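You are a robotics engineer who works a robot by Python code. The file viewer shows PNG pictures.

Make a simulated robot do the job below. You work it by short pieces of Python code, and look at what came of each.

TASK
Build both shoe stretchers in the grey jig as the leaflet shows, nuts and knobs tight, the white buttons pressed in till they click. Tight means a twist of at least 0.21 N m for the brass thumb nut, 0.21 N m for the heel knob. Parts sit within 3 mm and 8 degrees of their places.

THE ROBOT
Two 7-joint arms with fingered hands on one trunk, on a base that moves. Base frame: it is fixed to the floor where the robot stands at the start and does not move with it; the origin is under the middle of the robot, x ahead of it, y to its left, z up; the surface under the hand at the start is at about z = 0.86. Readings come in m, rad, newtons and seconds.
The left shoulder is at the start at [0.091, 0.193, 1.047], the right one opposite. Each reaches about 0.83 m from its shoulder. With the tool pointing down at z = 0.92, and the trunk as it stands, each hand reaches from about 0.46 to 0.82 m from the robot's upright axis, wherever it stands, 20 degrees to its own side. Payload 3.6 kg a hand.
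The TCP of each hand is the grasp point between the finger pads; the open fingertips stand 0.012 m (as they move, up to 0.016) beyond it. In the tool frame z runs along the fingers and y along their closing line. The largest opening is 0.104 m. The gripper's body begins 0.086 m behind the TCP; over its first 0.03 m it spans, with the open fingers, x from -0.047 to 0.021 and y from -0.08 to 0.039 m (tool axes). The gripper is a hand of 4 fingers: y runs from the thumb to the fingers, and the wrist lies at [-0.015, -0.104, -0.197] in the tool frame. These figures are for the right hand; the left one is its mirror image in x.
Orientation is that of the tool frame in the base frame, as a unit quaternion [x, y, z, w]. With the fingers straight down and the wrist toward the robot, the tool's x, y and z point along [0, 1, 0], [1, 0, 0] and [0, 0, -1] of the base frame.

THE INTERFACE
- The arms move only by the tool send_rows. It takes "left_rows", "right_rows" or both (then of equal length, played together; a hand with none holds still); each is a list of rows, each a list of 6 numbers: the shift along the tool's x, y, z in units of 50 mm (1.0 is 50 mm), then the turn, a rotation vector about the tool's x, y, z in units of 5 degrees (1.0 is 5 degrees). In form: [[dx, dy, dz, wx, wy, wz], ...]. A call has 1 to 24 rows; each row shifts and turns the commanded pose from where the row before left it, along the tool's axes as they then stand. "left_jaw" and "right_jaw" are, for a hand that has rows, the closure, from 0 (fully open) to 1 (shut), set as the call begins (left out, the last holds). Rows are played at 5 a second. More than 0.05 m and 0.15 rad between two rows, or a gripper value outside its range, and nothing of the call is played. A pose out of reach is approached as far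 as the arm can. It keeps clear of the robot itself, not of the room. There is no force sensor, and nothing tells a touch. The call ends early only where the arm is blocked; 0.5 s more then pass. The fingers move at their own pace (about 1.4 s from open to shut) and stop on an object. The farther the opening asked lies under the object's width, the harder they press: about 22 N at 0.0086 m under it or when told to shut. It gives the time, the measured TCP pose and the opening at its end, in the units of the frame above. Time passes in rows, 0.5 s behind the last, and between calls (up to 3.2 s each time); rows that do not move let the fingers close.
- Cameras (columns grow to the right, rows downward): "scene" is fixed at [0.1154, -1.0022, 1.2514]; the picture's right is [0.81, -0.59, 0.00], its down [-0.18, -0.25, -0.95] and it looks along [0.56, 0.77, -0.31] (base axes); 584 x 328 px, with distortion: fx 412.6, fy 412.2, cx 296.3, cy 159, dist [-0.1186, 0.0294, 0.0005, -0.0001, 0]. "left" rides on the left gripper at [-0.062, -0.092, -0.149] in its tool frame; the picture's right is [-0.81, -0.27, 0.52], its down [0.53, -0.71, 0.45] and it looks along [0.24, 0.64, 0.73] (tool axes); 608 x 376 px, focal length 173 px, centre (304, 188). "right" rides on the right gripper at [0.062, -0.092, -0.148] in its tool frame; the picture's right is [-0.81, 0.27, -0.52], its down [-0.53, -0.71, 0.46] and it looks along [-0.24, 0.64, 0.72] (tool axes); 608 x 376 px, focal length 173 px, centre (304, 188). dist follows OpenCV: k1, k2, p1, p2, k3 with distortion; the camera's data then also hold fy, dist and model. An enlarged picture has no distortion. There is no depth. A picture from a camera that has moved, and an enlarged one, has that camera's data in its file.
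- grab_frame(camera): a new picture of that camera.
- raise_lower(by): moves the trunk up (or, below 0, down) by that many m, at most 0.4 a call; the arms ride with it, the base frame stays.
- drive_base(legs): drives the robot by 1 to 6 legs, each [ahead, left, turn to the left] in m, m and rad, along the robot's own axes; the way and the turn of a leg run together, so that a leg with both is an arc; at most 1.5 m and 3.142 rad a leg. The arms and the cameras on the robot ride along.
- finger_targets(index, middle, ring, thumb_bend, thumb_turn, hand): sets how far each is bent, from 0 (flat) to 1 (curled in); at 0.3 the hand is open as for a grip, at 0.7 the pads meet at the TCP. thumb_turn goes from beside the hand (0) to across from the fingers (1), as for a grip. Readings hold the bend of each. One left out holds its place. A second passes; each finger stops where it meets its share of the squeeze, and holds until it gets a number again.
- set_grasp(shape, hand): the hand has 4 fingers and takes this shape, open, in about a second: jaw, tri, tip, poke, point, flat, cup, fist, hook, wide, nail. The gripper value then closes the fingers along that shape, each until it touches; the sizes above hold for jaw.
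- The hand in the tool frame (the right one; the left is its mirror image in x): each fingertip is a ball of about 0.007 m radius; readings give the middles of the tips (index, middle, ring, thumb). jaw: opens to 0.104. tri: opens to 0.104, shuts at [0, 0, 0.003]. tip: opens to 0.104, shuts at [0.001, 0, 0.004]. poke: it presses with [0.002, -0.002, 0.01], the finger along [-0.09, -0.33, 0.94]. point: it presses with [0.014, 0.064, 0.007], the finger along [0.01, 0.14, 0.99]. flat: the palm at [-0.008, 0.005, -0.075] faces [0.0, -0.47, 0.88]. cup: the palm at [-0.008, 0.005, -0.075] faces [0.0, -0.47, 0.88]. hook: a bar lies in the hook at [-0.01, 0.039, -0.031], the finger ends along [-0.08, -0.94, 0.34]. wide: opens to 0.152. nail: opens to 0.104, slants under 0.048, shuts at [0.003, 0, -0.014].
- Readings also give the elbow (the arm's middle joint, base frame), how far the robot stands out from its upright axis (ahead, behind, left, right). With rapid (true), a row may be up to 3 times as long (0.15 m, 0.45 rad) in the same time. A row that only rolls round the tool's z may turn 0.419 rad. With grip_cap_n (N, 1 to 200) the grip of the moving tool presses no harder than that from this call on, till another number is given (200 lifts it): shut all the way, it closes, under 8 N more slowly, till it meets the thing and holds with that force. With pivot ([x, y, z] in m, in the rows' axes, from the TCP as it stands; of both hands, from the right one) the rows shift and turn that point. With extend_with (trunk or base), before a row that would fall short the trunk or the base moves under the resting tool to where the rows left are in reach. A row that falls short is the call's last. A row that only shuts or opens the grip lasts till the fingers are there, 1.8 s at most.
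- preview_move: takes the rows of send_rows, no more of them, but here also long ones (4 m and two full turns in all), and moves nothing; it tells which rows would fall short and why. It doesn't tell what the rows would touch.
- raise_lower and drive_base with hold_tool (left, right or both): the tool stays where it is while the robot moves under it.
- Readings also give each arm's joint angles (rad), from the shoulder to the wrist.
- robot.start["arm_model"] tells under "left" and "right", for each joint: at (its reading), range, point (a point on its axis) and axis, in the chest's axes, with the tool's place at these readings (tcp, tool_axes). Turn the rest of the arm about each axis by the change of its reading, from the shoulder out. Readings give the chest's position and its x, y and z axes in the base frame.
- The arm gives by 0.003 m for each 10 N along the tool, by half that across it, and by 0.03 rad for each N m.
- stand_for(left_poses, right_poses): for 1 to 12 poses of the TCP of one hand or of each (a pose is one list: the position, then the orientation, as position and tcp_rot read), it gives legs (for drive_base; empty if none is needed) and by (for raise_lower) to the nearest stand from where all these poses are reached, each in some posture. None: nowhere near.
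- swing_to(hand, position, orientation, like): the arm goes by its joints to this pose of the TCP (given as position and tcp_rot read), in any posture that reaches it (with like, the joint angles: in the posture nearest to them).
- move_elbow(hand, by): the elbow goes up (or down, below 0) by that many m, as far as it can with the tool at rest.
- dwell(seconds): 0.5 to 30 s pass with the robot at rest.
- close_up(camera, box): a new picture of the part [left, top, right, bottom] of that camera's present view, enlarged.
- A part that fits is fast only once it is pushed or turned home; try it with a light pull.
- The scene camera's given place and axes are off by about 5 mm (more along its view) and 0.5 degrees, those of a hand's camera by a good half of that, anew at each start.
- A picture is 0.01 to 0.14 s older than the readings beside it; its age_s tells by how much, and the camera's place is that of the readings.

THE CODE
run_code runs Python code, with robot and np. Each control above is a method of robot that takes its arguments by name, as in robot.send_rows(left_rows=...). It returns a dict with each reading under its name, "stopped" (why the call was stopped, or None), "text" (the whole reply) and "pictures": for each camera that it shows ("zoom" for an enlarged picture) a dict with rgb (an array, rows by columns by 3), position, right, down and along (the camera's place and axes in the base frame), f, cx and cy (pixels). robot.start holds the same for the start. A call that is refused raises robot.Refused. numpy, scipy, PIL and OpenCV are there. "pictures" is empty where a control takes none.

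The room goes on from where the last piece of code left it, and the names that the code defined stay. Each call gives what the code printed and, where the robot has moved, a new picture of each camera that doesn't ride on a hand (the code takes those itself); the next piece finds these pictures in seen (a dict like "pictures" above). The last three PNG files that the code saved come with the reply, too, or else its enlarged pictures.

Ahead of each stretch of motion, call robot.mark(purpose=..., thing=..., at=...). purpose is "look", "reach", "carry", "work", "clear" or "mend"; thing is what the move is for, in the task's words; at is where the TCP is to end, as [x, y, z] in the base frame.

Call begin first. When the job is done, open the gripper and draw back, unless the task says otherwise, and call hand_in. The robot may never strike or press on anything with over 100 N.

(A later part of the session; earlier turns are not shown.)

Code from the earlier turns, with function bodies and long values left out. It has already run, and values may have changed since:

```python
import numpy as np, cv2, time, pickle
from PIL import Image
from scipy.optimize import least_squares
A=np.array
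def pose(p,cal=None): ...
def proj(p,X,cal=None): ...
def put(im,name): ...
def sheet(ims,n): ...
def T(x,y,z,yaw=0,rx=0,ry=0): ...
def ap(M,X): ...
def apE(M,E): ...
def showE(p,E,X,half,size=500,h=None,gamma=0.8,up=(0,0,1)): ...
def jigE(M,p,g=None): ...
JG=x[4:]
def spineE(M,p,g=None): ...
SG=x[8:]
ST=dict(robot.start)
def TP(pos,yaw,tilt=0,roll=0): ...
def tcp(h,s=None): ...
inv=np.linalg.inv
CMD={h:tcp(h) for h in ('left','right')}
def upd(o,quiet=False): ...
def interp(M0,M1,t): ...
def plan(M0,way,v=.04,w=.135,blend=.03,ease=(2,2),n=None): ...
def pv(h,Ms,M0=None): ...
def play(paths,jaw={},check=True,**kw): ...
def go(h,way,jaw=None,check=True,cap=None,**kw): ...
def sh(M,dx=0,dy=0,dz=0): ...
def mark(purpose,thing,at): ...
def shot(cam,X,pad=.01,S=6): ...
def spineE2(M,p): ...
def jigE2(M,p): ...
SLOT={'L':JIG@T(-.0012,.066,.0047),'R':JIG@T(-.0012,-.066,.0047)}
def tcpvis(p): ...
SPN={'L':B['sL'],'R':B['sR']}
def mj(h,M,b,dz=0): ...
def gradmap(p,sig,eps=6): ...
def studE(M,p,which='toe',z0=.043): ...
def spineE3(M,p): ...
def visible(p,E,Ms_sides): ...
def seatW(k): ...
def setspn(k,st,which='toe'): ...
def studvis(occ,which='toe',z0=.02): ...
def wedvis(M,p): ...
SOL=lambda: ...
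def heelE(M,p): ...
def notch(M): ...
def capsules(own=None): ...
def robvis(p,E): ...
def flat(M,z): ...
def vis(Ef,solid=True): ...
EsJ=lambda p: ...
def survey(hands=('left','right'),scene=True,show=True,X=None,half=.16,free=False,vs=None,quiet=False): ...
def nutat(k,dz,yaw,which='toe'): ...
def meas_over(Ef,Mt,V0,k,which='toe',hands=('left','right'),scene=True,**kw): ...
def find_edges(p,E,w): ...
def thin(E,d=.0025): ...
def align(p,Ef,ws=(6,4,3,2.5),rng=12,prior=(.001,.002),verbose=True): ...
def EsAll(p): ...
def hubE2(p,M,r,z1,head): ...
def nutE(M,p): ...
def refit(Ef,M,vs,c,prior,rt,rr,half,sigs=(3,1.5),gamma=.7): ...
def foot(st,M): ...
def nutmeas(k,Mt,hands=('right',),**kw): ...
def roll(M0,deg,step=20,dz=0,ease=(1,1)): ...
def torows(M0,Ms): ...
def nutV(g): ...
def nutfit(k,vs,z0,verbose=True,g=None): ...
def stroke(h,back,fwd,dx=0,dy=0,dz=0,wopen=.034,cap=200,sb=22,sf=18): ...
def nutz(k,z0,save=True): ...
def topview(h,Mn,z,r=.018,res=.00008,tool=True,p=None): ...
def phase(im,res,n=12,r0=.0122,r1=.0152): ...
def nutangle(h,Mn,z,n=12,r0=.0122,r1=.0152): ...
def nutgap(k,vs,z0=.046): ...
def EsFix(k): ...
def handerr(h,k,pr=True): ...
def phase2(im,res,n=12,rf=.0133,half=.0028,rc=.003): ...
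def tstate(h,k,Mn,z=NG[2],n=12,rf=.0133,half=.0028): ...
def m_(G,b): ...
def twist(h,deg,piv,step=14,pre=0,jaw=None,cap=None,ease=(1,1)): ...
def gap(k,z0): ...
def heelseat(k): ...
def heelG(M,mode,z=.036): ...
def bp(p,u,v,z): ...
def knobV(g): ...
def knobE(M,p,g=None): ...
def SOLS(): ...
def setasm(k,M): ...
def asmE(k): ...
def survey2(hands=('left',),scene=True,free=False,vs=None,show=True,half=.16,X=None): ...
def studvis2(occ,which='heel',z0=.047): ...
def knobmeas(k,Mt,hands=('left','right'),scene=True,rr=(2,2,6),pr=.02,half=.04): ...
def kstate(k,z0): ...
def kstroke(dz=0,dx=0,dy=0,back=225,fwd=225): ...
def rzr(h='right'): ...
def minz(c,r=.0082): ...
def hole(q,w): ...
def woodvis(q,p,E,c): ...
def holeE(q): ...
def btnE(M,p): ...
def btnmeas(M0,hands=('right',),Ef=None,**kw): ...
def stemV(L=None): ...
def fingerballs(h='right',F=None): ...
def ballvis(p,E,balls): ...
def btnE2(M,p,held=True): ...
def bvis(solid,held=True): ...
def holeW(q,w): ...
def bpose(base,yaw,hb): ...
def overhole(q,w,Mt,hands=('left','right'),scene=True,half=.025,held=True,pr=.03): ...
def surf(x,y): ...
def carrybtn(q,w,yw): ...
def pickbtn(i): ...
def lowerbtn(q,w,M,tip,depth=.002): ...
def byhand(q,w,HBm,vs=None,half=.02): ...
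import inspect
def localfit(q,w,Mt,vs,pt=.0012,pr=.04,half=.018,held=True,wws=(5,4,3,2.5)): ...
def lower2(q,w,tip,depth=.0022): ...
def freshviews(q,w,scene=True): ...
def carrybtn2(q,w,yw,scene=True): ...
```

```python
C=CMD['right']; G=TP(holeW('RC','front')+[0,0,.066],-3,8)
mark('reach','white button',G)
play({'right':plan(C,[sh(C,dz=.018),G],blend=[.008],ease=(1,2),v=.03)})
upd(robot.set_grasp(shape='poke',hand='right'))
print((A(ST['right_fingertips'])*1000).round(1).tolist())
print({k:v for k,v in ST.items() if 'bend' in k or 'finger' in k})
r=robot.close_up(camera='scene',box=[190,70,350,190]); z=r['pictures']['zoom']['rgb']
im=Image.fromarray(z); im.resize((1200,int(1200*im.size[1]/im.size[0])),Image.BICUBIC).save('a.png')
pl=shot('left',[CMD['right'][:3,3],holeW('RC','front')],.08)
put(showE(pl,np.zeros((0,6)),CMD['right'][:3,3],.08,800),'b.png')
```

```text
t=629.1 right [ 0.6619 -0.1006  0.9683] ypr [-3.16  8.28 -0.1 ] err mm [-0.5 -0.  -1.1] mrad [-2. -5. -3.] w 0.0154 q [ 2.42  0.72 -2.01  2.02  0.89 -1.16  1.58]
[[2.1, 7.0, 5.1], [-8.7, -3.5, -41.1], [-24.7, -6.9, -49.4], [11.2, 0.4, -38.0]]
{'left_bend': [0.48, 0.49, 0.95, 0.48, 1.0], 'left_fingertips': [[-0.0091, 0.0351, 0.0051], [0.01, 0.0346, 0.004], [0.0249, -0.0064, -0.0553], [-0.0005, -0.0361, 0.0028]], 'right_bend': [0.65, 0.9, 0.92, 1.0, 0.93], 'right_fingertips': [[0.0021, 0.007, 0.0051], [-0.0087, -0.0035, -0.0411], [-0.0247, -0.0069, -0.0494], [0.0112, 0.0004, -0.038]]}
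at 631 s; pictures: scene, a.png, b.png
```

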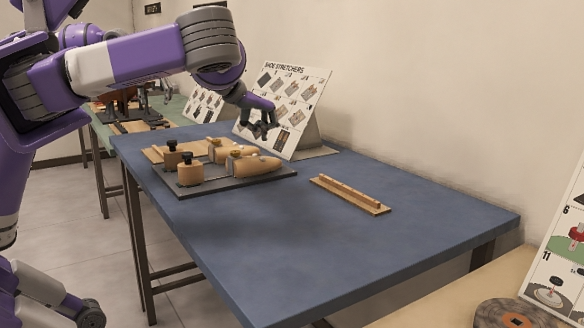

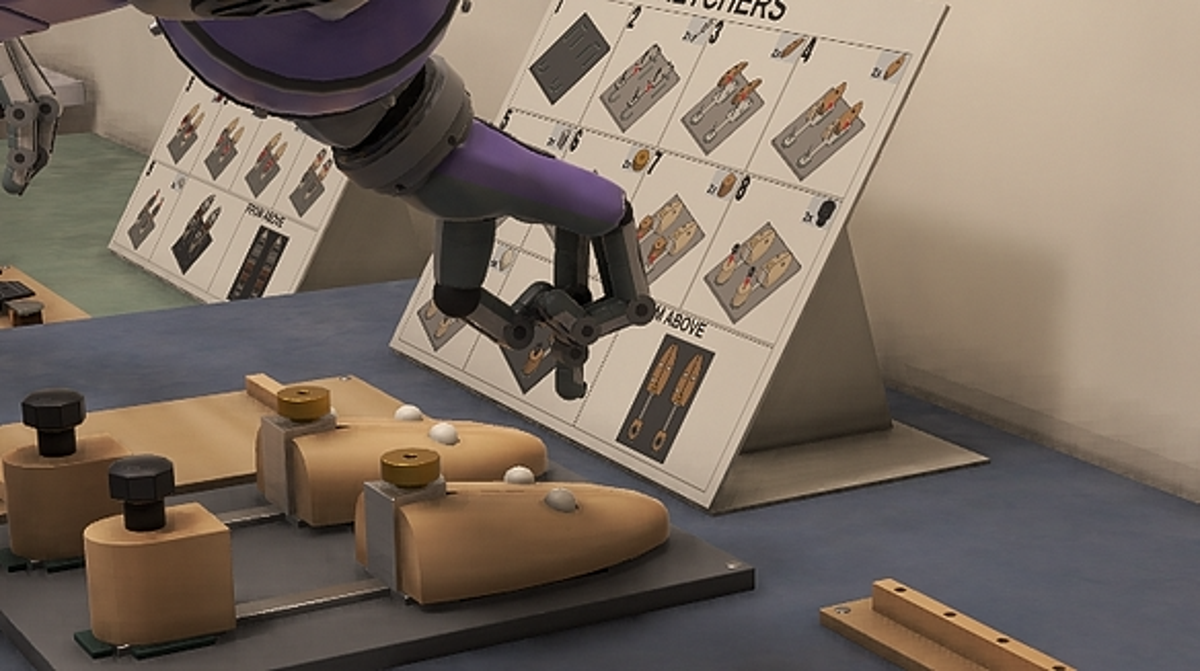

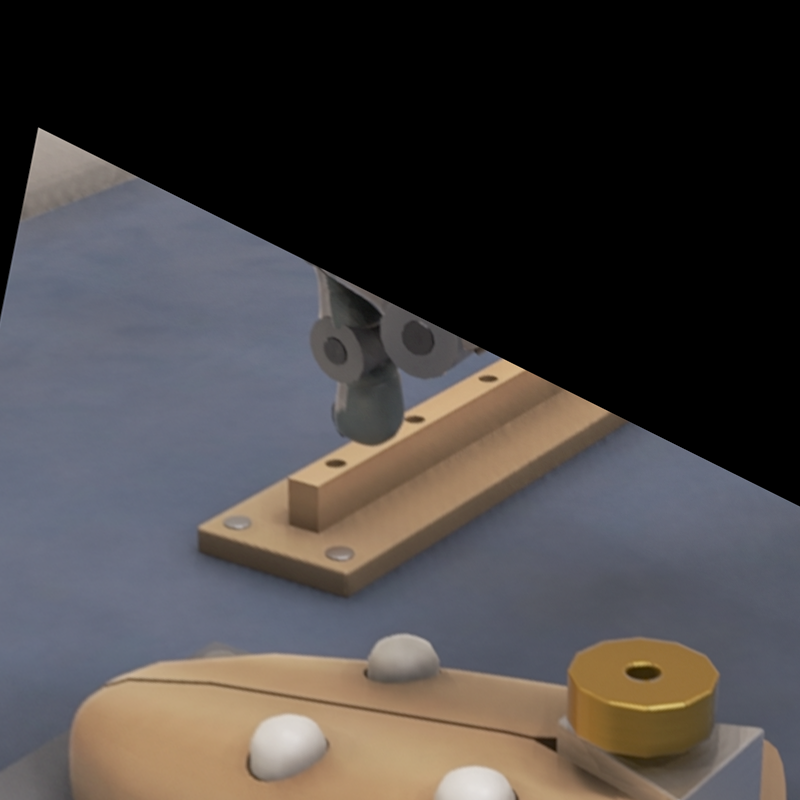

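```python
r=robot.grab_frame(camera='right'); print({k:r[k] for k in r if k in('right_fingertips','right_bend')})
KS=[('RC','front'),('RB','front'),('RB','rear'),('LD','front'),('LA','front'),('LA','rear')]
def allviews(hands=('left','right')):
    Hs=[holeW(*k) for k in KS]
    pts=np.concatenate([ap(SPN[k],[[0,.04,.04],[0,-.04,.04],[.15,.04,0],[.15,-.04,0],[0,.04,0],[0,-.04,0]]) for k in 'LR'])
    vs=[shot('scene',Hs,.03)]
    for h in hands: p=shot(h,pts); align(p,EsAll,prior=(.002,.003),verbose=False); vs.append(p)
    return vs
def heights(vs,z0=.0007,show='a.png',keys=KS,half=.012):
    Ef=bvis(True,False); out={}; ims=[[] for p in vs]
    for k in keys:
        H=holeW(*k); M=T(*(H+[0,0,z0]))
        E0=[apE(inv(M),Ef(M,p)) for p in vs]
        E0=[e[e[:,2]>.002] if len(e) else e for e in E0]
        for ww in (4,3,2.5):
            D=[find_edges(p,apE(M,e),ww) if len(e) else None for p,e in zip(vs,E0)]
            def f(x):
                Mx=T(*(H+x)); r=[(((proj(p,ap(Mx,e[:,:3]))-d[0])*d[1]).sum(1))[d[2]]/.5*min(1,np.sqrt(30/max(1,d[2].sum()))) for p,e,d in zip(vs,E0,D) if len(e)]
                return np.concatenate(r+[x[:2]/.0005,[(x[2]-z0)/.003]])
            x=least_squares(f,M[:3,3]-H,loss='cauchy',f_scale=1.5,x_scale=.001).x; M=T(*(H+x))
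        out[k]=x; print(k,(x*1000).round(2),[int(d[2].sum()) if d else 0 for d in D])
        for i,p in enumerate(vs): ims[i].append(showE(p,apE(M,E0[i]) if len(E0[i]) else np.zeros((0,6)),H+[0,0,.005],half,280,gamma=.9))
    put(sheet(sum(ims,[]),len(keys)),show); return out
V0=allviews(); H0=heights(V0)
```

```text
{}
('RC', 'front') [-0.37  0.14  1.22] [21, 28, 45]
('RB', 'front') [-0.44  0.12  1.15] [21, 29, 51]
('RB', 'rear') [-0.1  -0.18  1.11] [6, 33, 63]
('LD', 'front') [0.12 0.21 1.17] [18, 30, 57]
('LA', 'front') [-0.06 -0.06  1.25] [18, 27, 64]
('LA', 'rear') [-0.02 -0.04  1.31] [6, 30, 92]
at 631 s; pictures: a.png
```

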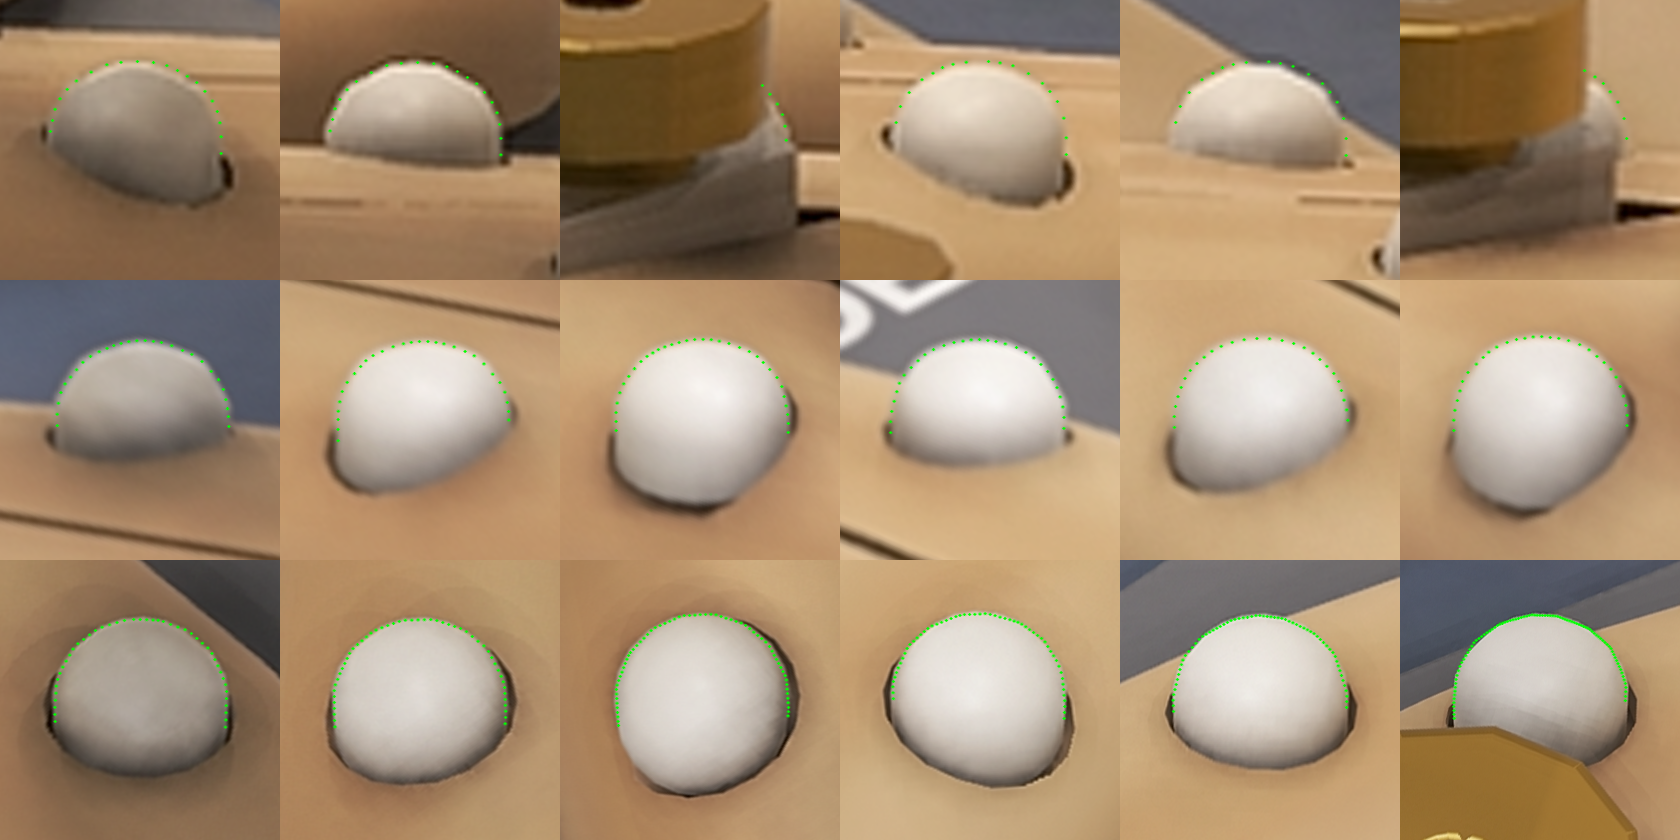

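```python
def pokepose(P,yw=-3,tl=8,ball=None):
    b=A(ST['right_fingertips'][0]) if ball is None else ball
    G=TP([0,0,0],yw,tl); G[:3,3]=A(P)-G[:3,:3]@b; return G
k=('RC','front'); H=holeW(*k)
G=pokepose(H+[0,0,.0012+.0105+.007+.007],ball=A([.0022,.005,.0047]))
mark('reach','white button',G)
go('right',[G],v=.02,ease=(1,2))
print((A(ST['right_fingertips'])*1000).round(1).tolist(),ST['right_bend'])
def fingerview(k,half=.025,name='a.png'):
    H=holeW(*k); vs=freshviews(*k); F=tcpvis(vs[-1]); b=ap(F,ST['right_fingertips'][0])
    print('ball-H mm',((b-H)*1000).round(2),'tcp-cmd',((F[:3,3]-CMD['right'][:3,3])*1000).round(1),'ball in hand',(A(ST['right_fingertips'][0])*1000).round(1))
    ims=[]
    for p in vs:
        c=A(pose(p)[:3,3]) ; d=(b-c)/np.linalg.norm(b-c); u=np.cross(d,[0,0,1]); u/=np.linalg.norm(u); v=np.cross(d,u)
        an=np.linspace(0,2*np.pi,30,endpoint=False)[:,None]
        E=np.c_[b+.007*(np.cos(an)*u+np.sin(an)*v),-np.sin(an)*u+np.cos(an)*v]
        e=bvis(True,False)(T(*(H+[0,0,.0012])),p)
        ims.append(showE(p,np.concatenate([E,e]) if len(e) else E,H+[0,0,.014],half,500,gamma=.75))
    put(sheet(ims,3),name); return b,vs
b,vs=fingerview(k)
```

```text
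t=631.9 right [ 0.6579 -0.103   0.9326] ypr [-3.07  8.2  -0.19] err mm [ 1.2 -0.5 -0.4] mrad [-3. -3. -2.] w 0.0002 q [ 2.33  0.72 -2.04  2.02  0.77 -1.15  1.65]
[[2.5, 1.4, 2.6], [-8.5, -2.4, -46.8], [-25.4, -7.4, -54.5], [6.3, -2.0, -41.0]] [0.71, 0.93, 0.95, 1.0, 1.0]
ball-H mm [-4.13 -0.09 27.11] tcp-cmd [-0.3 -0.6 -0.2] ball in hand [2.5 1.4 2.6]
Traceback (most recent call last):
  File "code233", line 20, in <module>
    b,vs=fingerview(k)
         ~~~~~~~~~~^^^
  File "code233", line 14, in fingerview
    c=A(pose(p)[:3,3]) ; d=(b-c)/np.linalg.norm(b-c); u=np.cross(d,[0,0,1]); u/=np.linalg.norm(u); v=np.cross(d,u)
        ~~~~~~~^^^^^^
TypeError: tuple indices must be integers or slices, not tuple
at 632 s; pictures: scene, 4774_zoom.png, 4775_zoom.png, 4776_zoom.png
```

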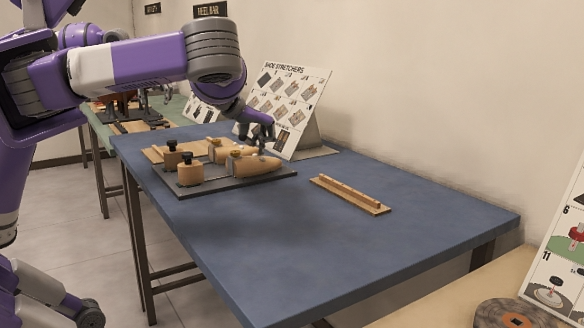

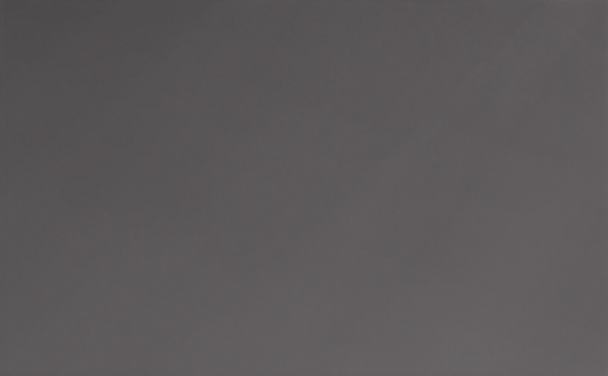

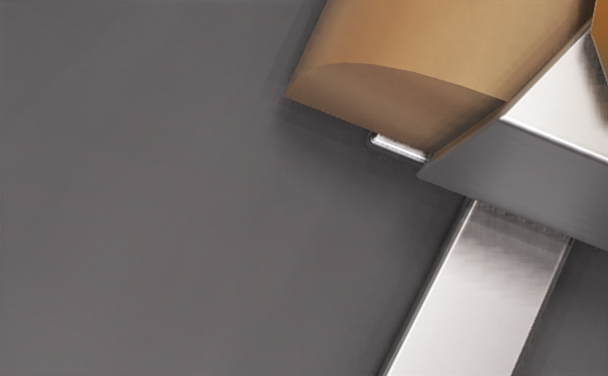

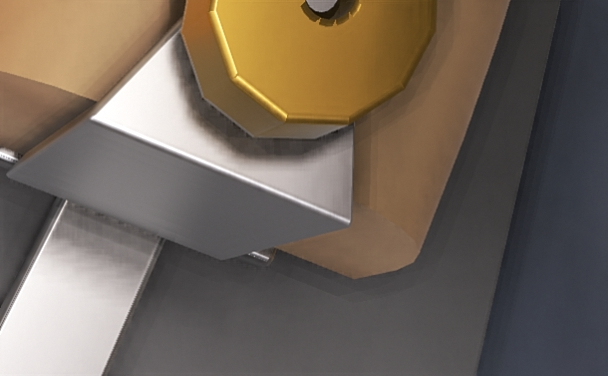

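```python
print([np.shape(x) for x in pose(V0[0])])
def campos(p):
    t=pose(p); return A([x for x in t if np.shape(x)==(3,)][0])
def fingerview(k,half=.025,name='a.png'):
    H=holeW(*k); vs=freshviews(*k); F=tcpvis(vs[-1]); b=ap(F,ST['right_fingertips'][0])
    print('ball-H mm',((b-H)*1000).round(2),'tcp-cmd',((F[:3,3]-CMD['right'][:3,3])*1000).round(1),'ball in hand',(A(ST['right_fingertips'][0])*1000).round(1))
    ims=[]
    for p in vs:
        c=campos(p); d=(b-c)/np.linalg.norm(b-c); u=np.cross(d,[0,0,1]); u/=np.linalg.norm(u); v=np.cross(d,u)
        an=np.linspace(0,2*np.pi,30,endpoint=False)[:,None]
        E=np.c_[b+.007*(np.cos(an)*u+np.sin(an)*v),-np.sin(an)*u+np.cos(an)*v]
        e=bvis(True,False)(T(*(H+[0,0,.0012])),p)
        ims.append(showE(p,np.concatenate([E,e]) if len(e) else E,H+[0,0,.014],half,500,gamma=.75))
    put(sheet(ims,3),name); return b,vs
b,vs=fingerview(k)
```

```text
[(3,), (3, 3)]
ball-H mm [-4.13 -0.08 27.11] tcp-cmd [-0.3 -0.6 -0.2] ball in hand [2.5 1.4 2.6]
at 632 s; pictures: a.png
```

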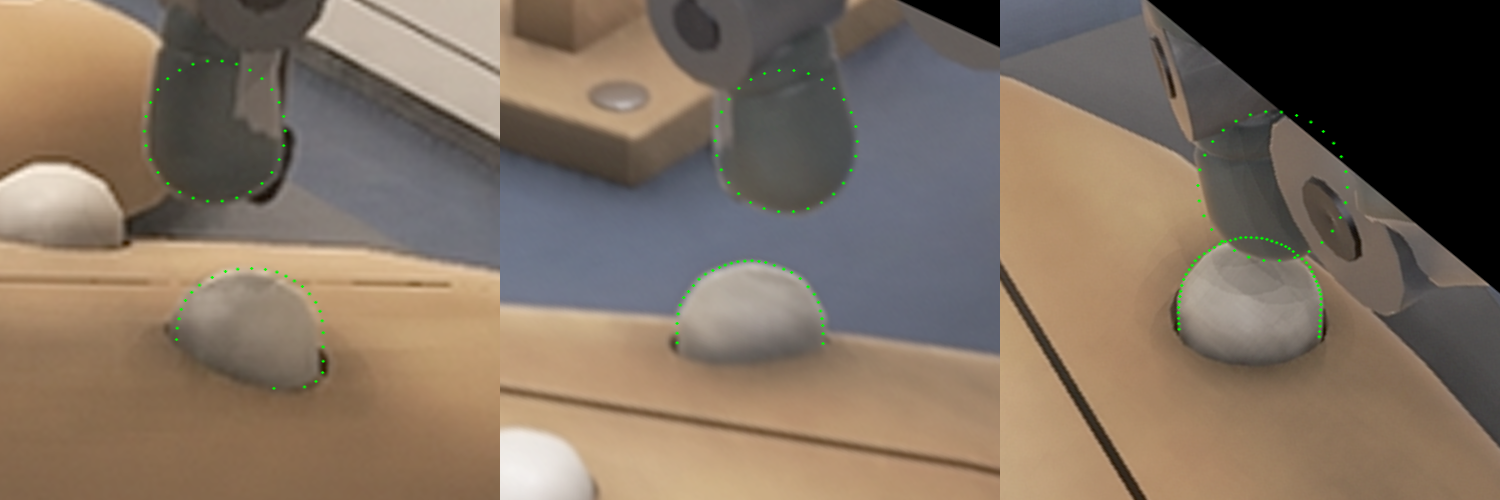

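```python
BALL=A([.0025,.0014,.0026])
G0=sh(CMD['right'],.0039,.0001,-.0055); Gt=sh(CMD['right'],.0039,.0001,-.0084); G1=sh(Gt,dz=-.0045)
mark('work','white button',G1)
play({'right':[G0,sh(Gt,dz=.0005),sh(Gt,dz=-.002),G1]})
b,vs=fingerview(k,half=.02,name='b.png'); print(ST['right_bend'])
heights(vs,keys=[k],z0=.0006)
```

```text
t=633.0 right [ 0.6613 -0.1038  0.9218] ypr [-3.16  8.61 -0.09] err mm [ 0.7 -1.4  1.7] mrad [ -2. -10.  -3.] w 0.0002 q [ 2.3   0.7  -2.06  2.    0.73 -1.12  1.67]
ball-H mm [-1.15 -0.33 16.27] tcp-cmd [ 0.3 -0.9  2. ] ball in hand [ 2.4 -0.1  2.5]
[0.71, 0.93, 0.95, 1.0, 1.0]
('RC', 'front') [-0.18  0.38 -0.55] [20, 28, 40]
at 633 s; pictures: scene, b.png, a.png
```

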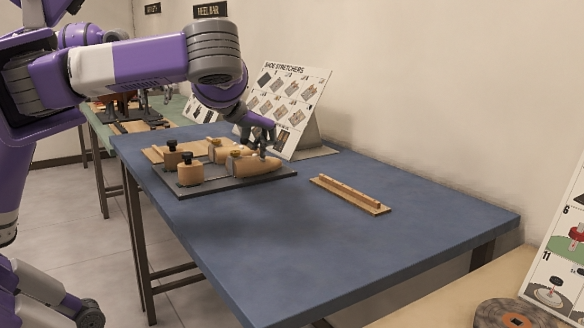

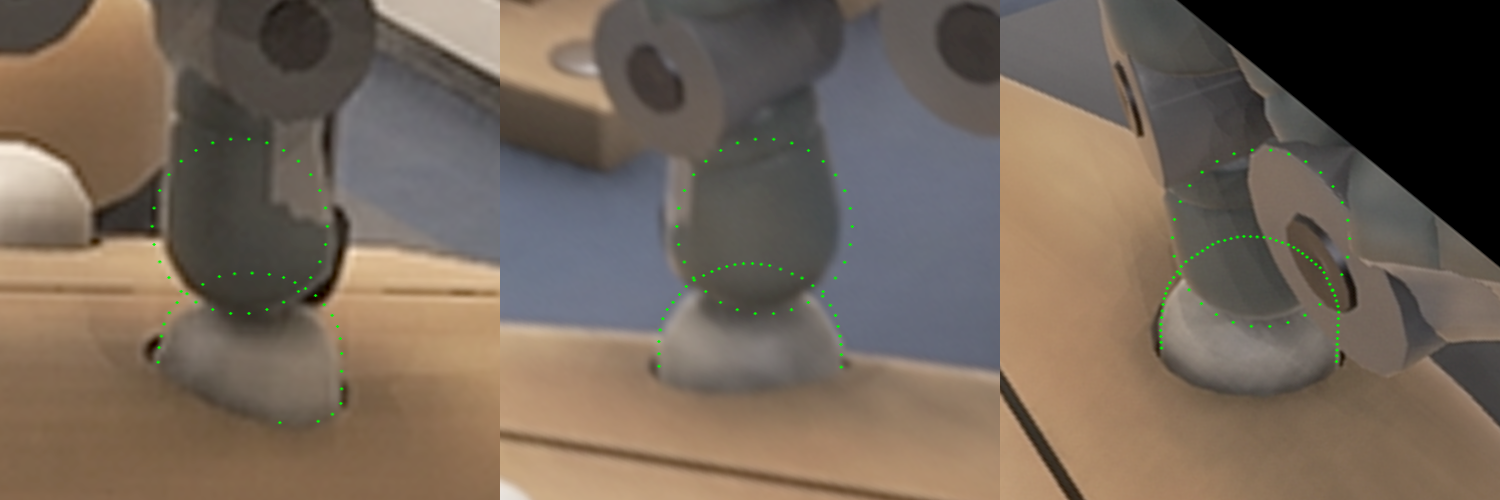

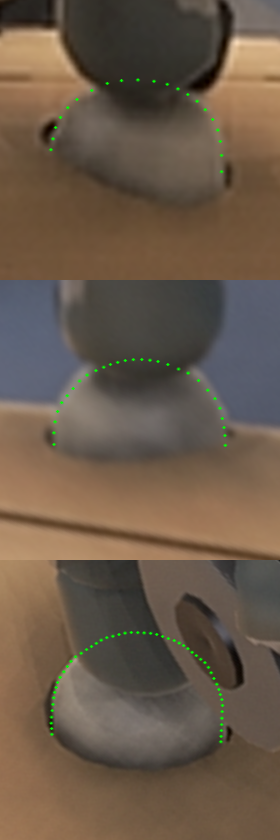

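```python
G2=sh(G1,dz=-.0035)
mark('work','white button',G2)
play({'right':[sh(G1,dz=-.002),G2]})
b,vs=fingerview(k,half=.02,name='b.png'); print(ST['right_bend'])
heights(vs,keys=[k],z0=.0)
```

```text
t=633.7 right [ 0.6618 -0.1035  0.9213] ypr [-3.16  8.77 -0.08] err mm [ 1.2 -1.1  4.7] mrad [ -2. -13.  -3.] w 0.0002 q [ 2.3   0.7  -2.06  1.99  0.72 -1.12  1.67]
ball-H mm [-0.72 -0.22 15.85] tcp-cmd [ 0.7 -0.8  5.1] ball in hand [ 2.4 -0.1  2.5]
[0.71, 0.93, 0.95, 1.0, 1.0]
('RC', 'front') [-0.22  0.57 -0.72] [21, 29, 36]
at 634 s; pictures: scene, b.png, a.png
```

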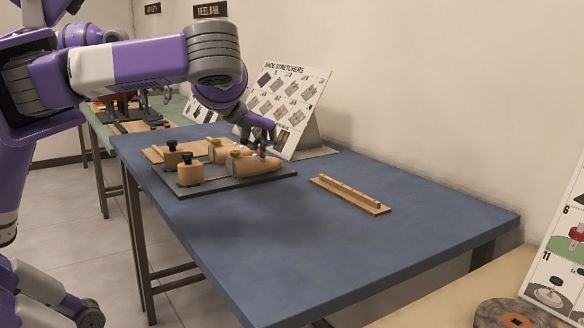

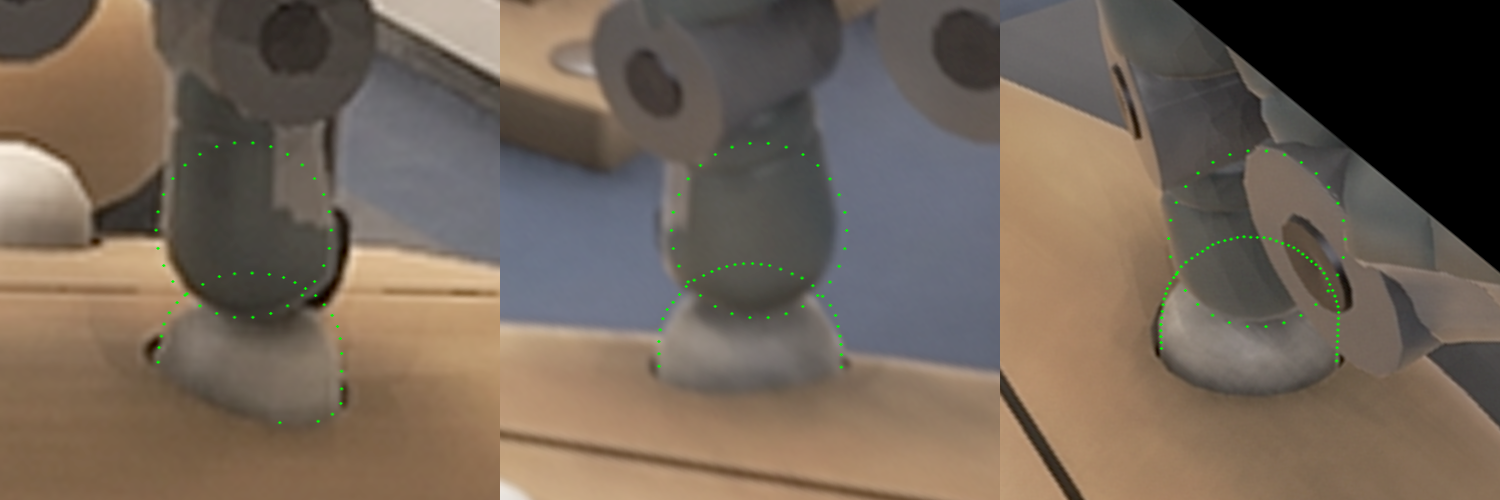

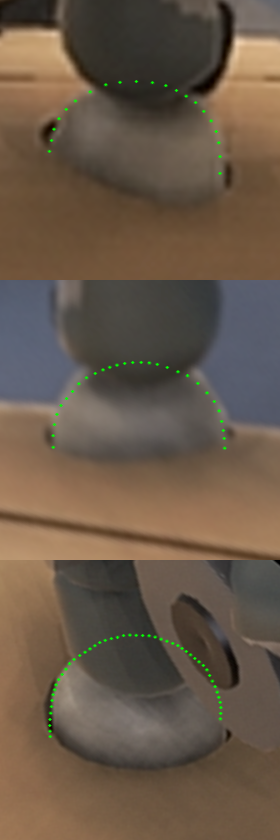

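```python
BALL=A([.0024,.0006,.0025])
def hover(k,gap=.007):
    H=holeW(*k); G=pokepose(H+[0,0,.0012+.0105+.007+gap],ball=BALL); C=CMD['right']
    zt=max(G[2,3],C[2,3]+.012)+.012
    W=[sh(C,dz=zt-C[2,3]),sh(G,dz=zt-G[2,3]),G]
    mark('reach','white button',sh(G,dz=-gap))
    play({'right':plan(C,W,blend=[.01,.01],ease=(1,2),v=.022)})
k=('RB','front'); hover(k)
b,vs=fingerview(k,half=.02,name='b.png')
V1=allviews(); H1=heights(V1)
```

```text
t=634.9 right [ 0.6633 -0.0616  0.9319] ypr [-3.07  8.28 -0.27] err mm [0.4 0.  0.5] mrad [-5. -5. -2.] w 0.0002 q [ 2.3   0.58 -2.02  1.96  0.78 -1.18  1.7 ]
ball-H mm [-1.23  0.98 24.98] tcp-cmd [-0.9 -0.  -0. ] ball in hand [3.4 0.1 3.1]
('RC', 'front') [-0.6   0.1   0.03] [21, 29, 0]
('RB', 'front') [-0.42  0.09  1.28] [21, 29, 47]
('RB', 'rear') [-0.16 -0.05  1.25] [6, 33, 63]
('LD', 'front') [0.12 0.2  1.15] [18, 30, 62]
('LA', 'front') [-0.1  -0.03  1.24] [18, 27, 67]
('LA', 'rear') [-0.07 -0.03  1.29] [5, 30, 95]
at 635 s; pictures: scene, b.png, a.png
```

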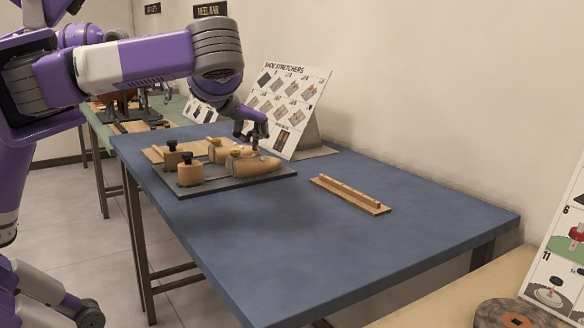

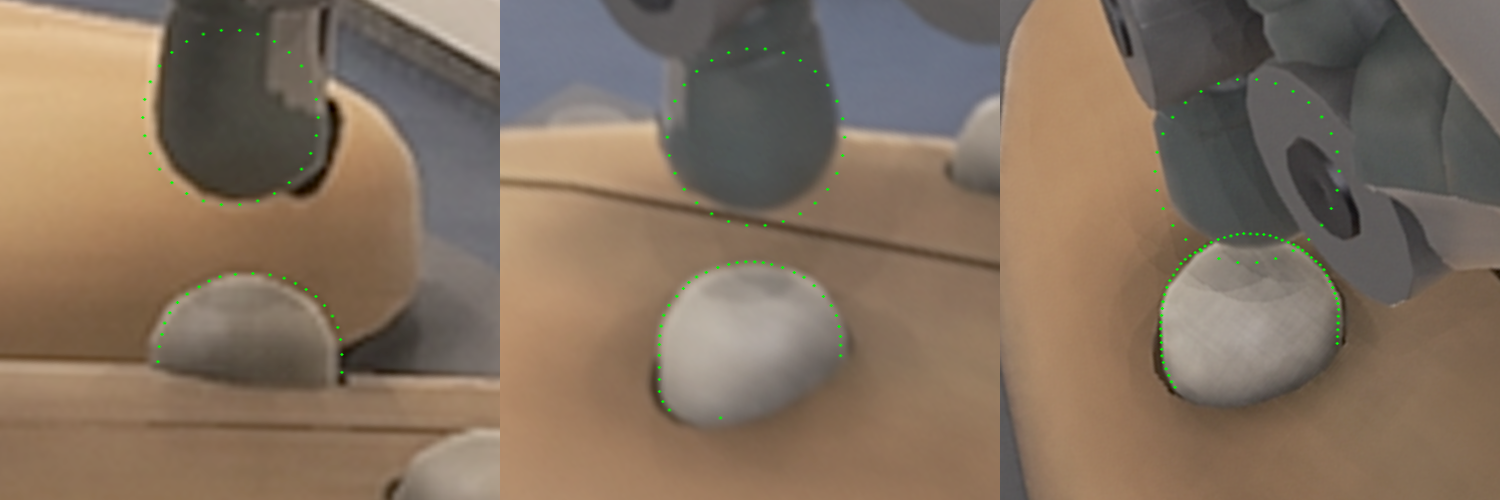

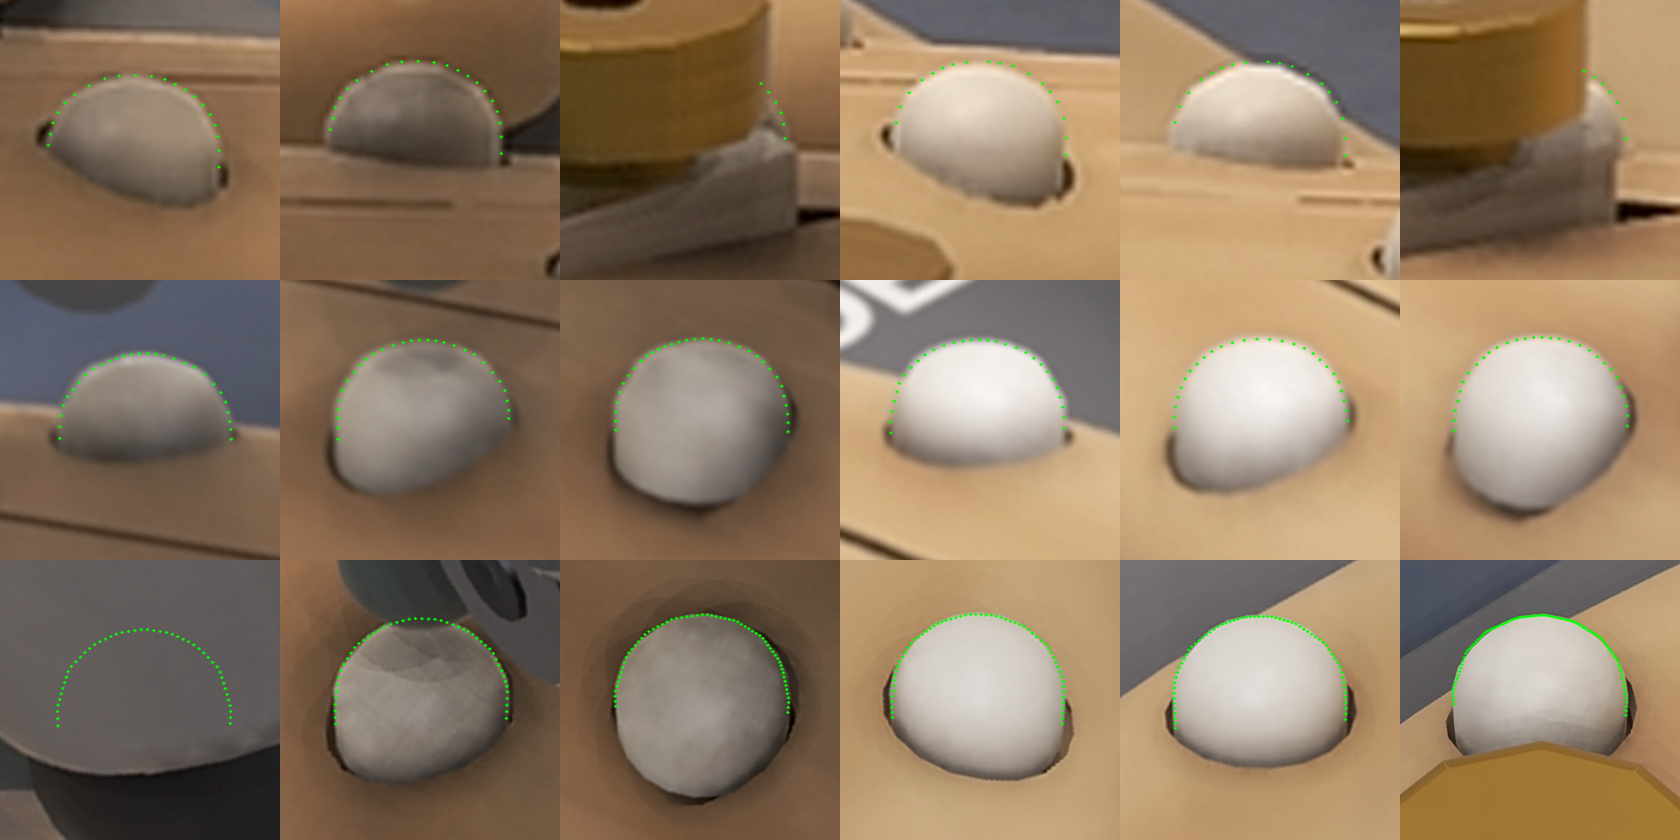

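```python
BALL=A([.0026,.0007,.0025])
def press(k,vs,off=(0,0),inw=(0,0),over=.0075):
    H=holeW(*k); F=tcpvis(vs[-1]); b=ap(F,BALL); d=H+[off[0],off[1],.0012+.0105+.007]-b
    print('to touch',(d*1000).round(1)); assert np.abs(d[:2]).max()<.004 and -.012<d[2]<-.003
    Gt=sh(CMD['right'],d[0]*.85,d[1]*.85,d[2]); G1=sh(Gt,inw[0],inw[1],-over)
    mark('work','white button',G1)
    play({'right':[sh(Gt,dz=.003),Gt,interp(Gt,G1,.35),interp(Gt,G1,.7),G1]})
    print('give mm',((tcp('right')[:3,3]-CMD['right'][:3,3])*1000).round(1))
press(k,vs)
b,vp=fingerview(k,half=.02,name='c.png')
k=('RB','rear'); hover(k)
b,vs=fingerview(k,half=.04,name='b.png')
V1=allviews(); H1=heights(V1)
```

```text
to touch [ 0.8 -0.2 -7. ]
t=636.2 right [ 0.6638 -0.0611  0.9216] ypr [-3.07  8.68 -0.17] err mm [0.3 0.7 4.6] mrad [ -4. -12.  -2.] w 0.0002 q [ 2.27  0.58 -2.02  1.94  0.75 -1.18  1.71]
give mm [0.3 0.7 4.6]
ball-H mm [ 0.8  -0.36 15.13] tcp-cmd [0.4 0.3 4.5] ball in hand [1.9 0.3 3.1]
t=637.8 right [ 0.6146 -0.0552  0.9359] ypr [-3.24  8.28 -0.09] err mm [-1.4 -1.3 -1.6] mrad [-2. -5. -4.] w 0.0002 q [ 2.31  0.6  -2.01  2.13  0.76 -1.3   1.81]
ball-H mm [-1.86 -0.62 23.07] tcp-cmd [-1.  -0.5 -1.8] ball in hand [ 2.4 -0.3  3.2]
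('RC', 'front') [-0.4   0.16 -0.08] [21, 21, 0]
('RB', 'front') [-0.05  0.14  0.02] [21, 29, 32]
('RB', 'rear') [-0.15 -0.07  1.31] [6, 33, 37]
('LD', 'front') [0.1  0.21 1.19] [18, 30, 47]
('LA', 'front') [-0.09 -0.07  1.26] [15, 27, 48]
('LA', 'rear') [-0.06 -0.02  1.29] [6, 30, 60]
at 638 s; pictures: scene, c.png, b.png, a.png
```

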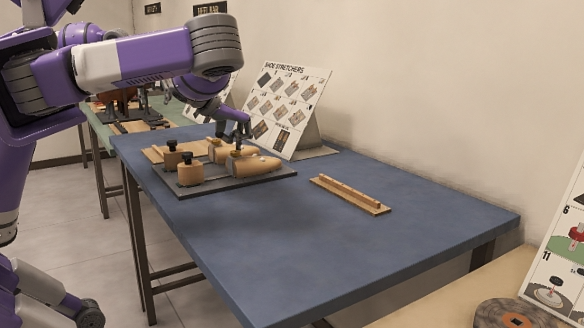

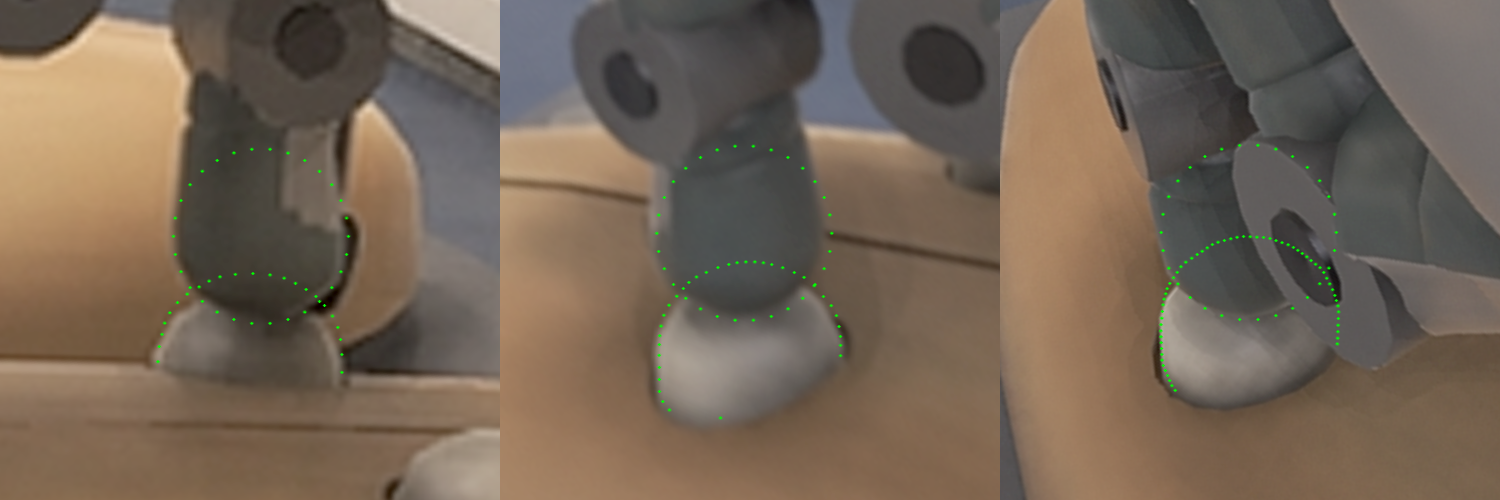

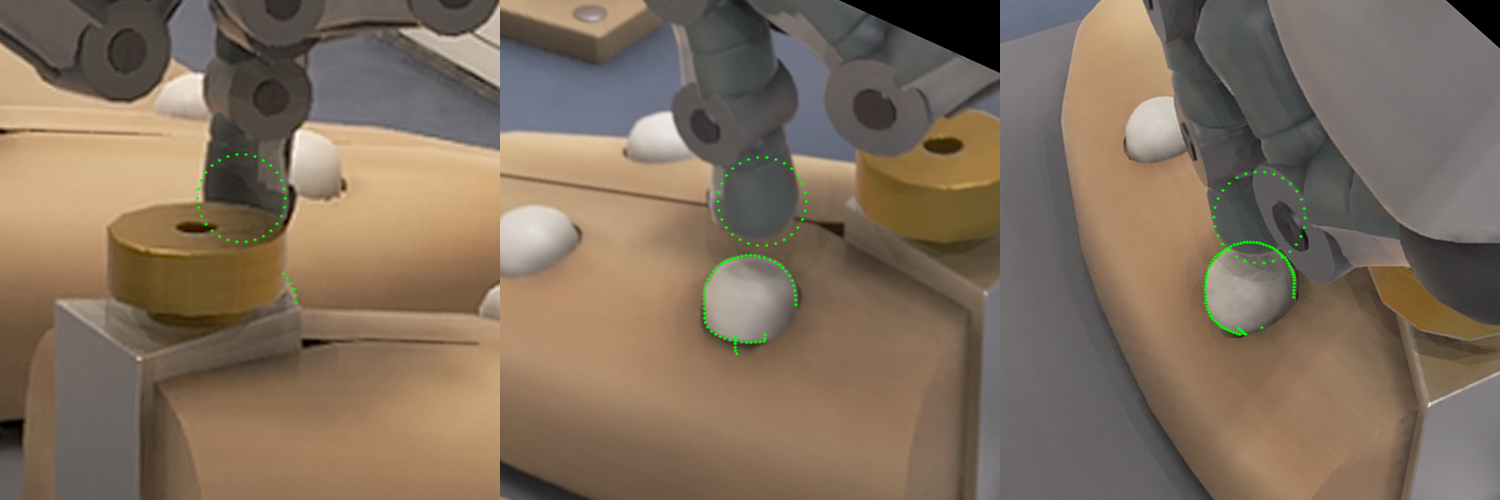

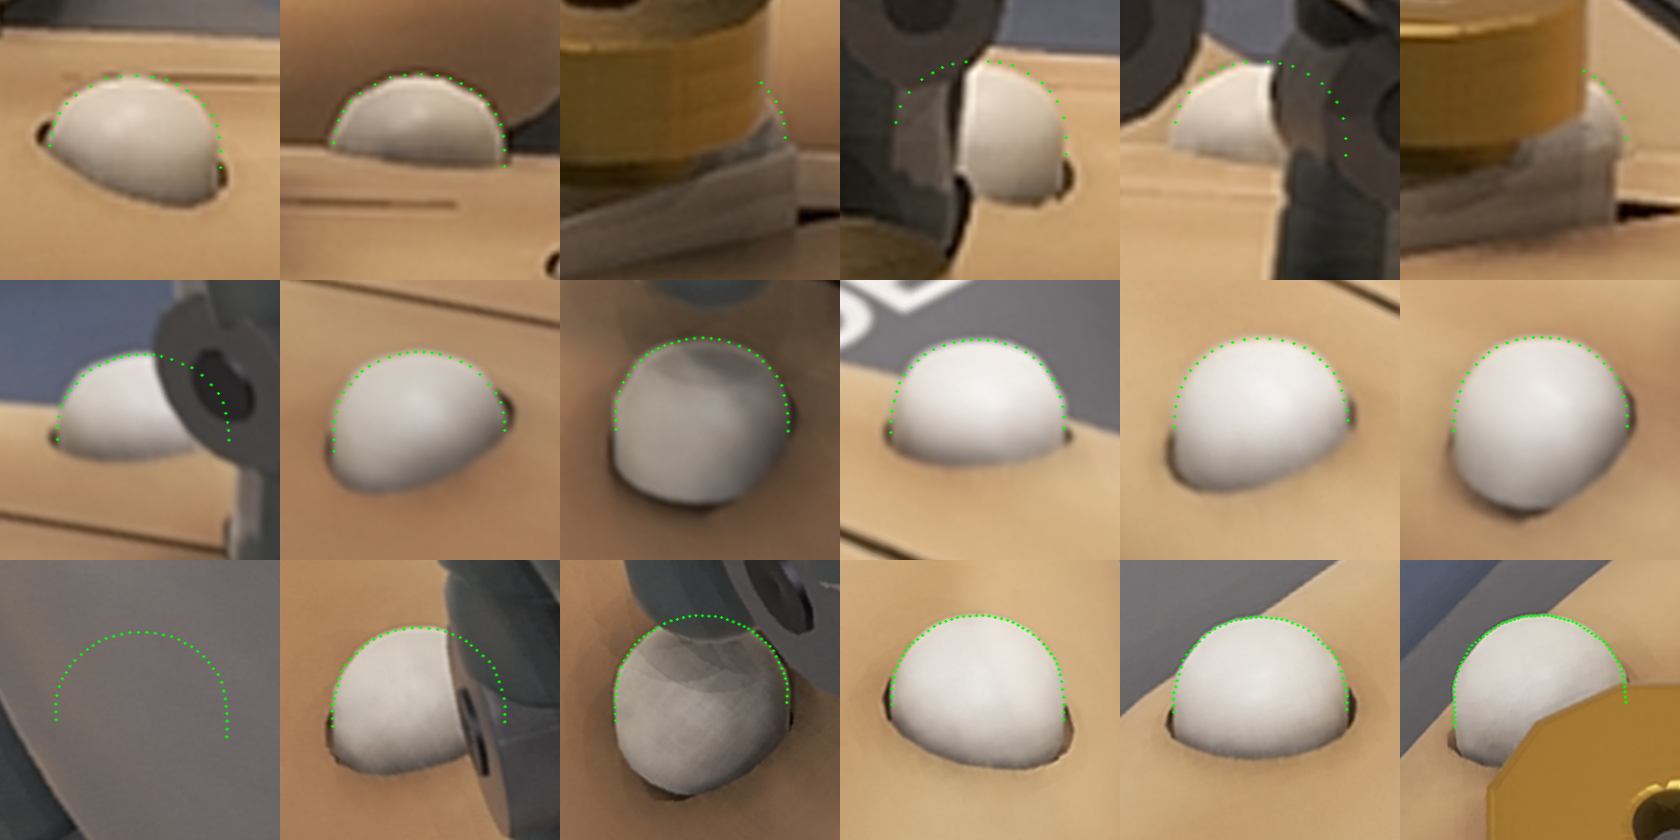

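```python
press(k,vs,off=(0,.0003),inw=(0,-.0005),over=.0083)
b,vp=fingerview(k,half=.04,name='c.png')
```

```text
to touch [ 1.   0.8 -5.2]
t=639.3 right [ 0.6191 -0.0535  0.9278] ypr [-3.09  8.6   0.07] err mm [2.3 0.3 3.8] mrad [  1. -10.  -1.] w 0.0002 q [ 2.29  0.6  -2.02  2.12  0.73 -1.3   1.82]
give mm [2.3 0.3 3.8]
ball-H mm [ 0.29 -0.47 15.58] tcp-cmd [0.3 0.1 3.3] ball in hand [ 1.8 -0.1  2.3]
at 639 s; pictures: scene, c.png
```

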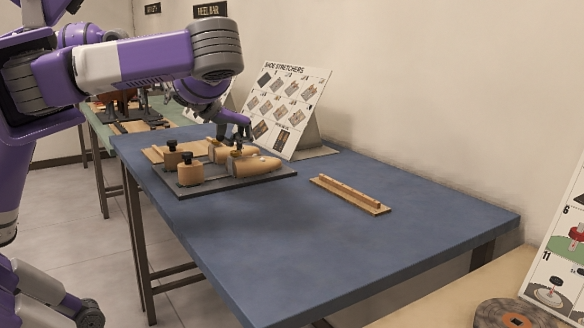

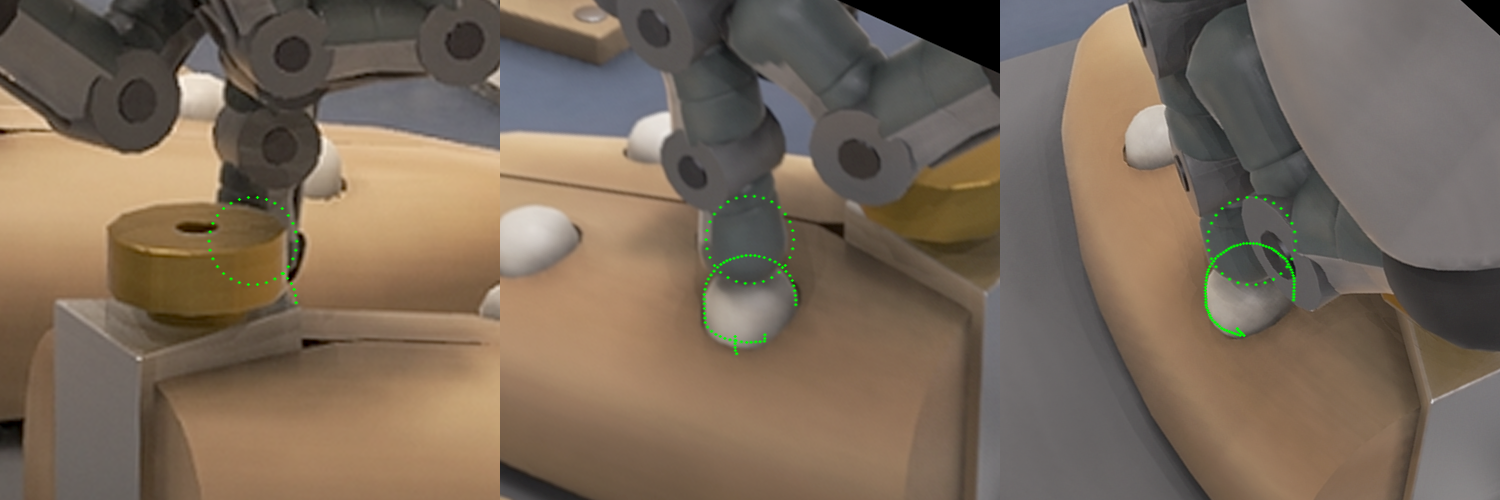

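```python
k=('LD','front'); hover(k)
b,vs=fingerview(k,half=.03,name='b.png')
V1=allviews(); H1=heights(V1)
```

```text
t=641.3 right [0.6699 0.0286 0.9308] ypr [-3.23  8.28 -0.25] err mm [ 0.4 -0.5 -0.7] mrad [-5. -5. -5.] w 0.0002 q [ 2.25  0.31 -1.95  1.77  0.85 -1.26  1.76]
ball-H mm [-1.04 -1.12 24.89] tcp-cmd [-0.2 -0.4 -0.9] ball in hand [ 1.8 -0.1  2.3]
('RC', 'front') [-0.41  0.08  0.02] [20, 26, 45]
('RB', 'front') [0.03 0.12 0.09] [21, 29, 46]
('RB', 'rear') [-0.04 -0.11  0.06] [6, 33, 60]
('LD', 'front') [0.06 0.18 1.34] [17, 29, 45]
('LA', 'front') [-0.04 -0.03  1.15] [18, 27, 56]
('LA', 'rear') [-0.21  0.05  1.33] [6, 30, 76]
at 641 s; pictures: scene, b.png, a.png
```

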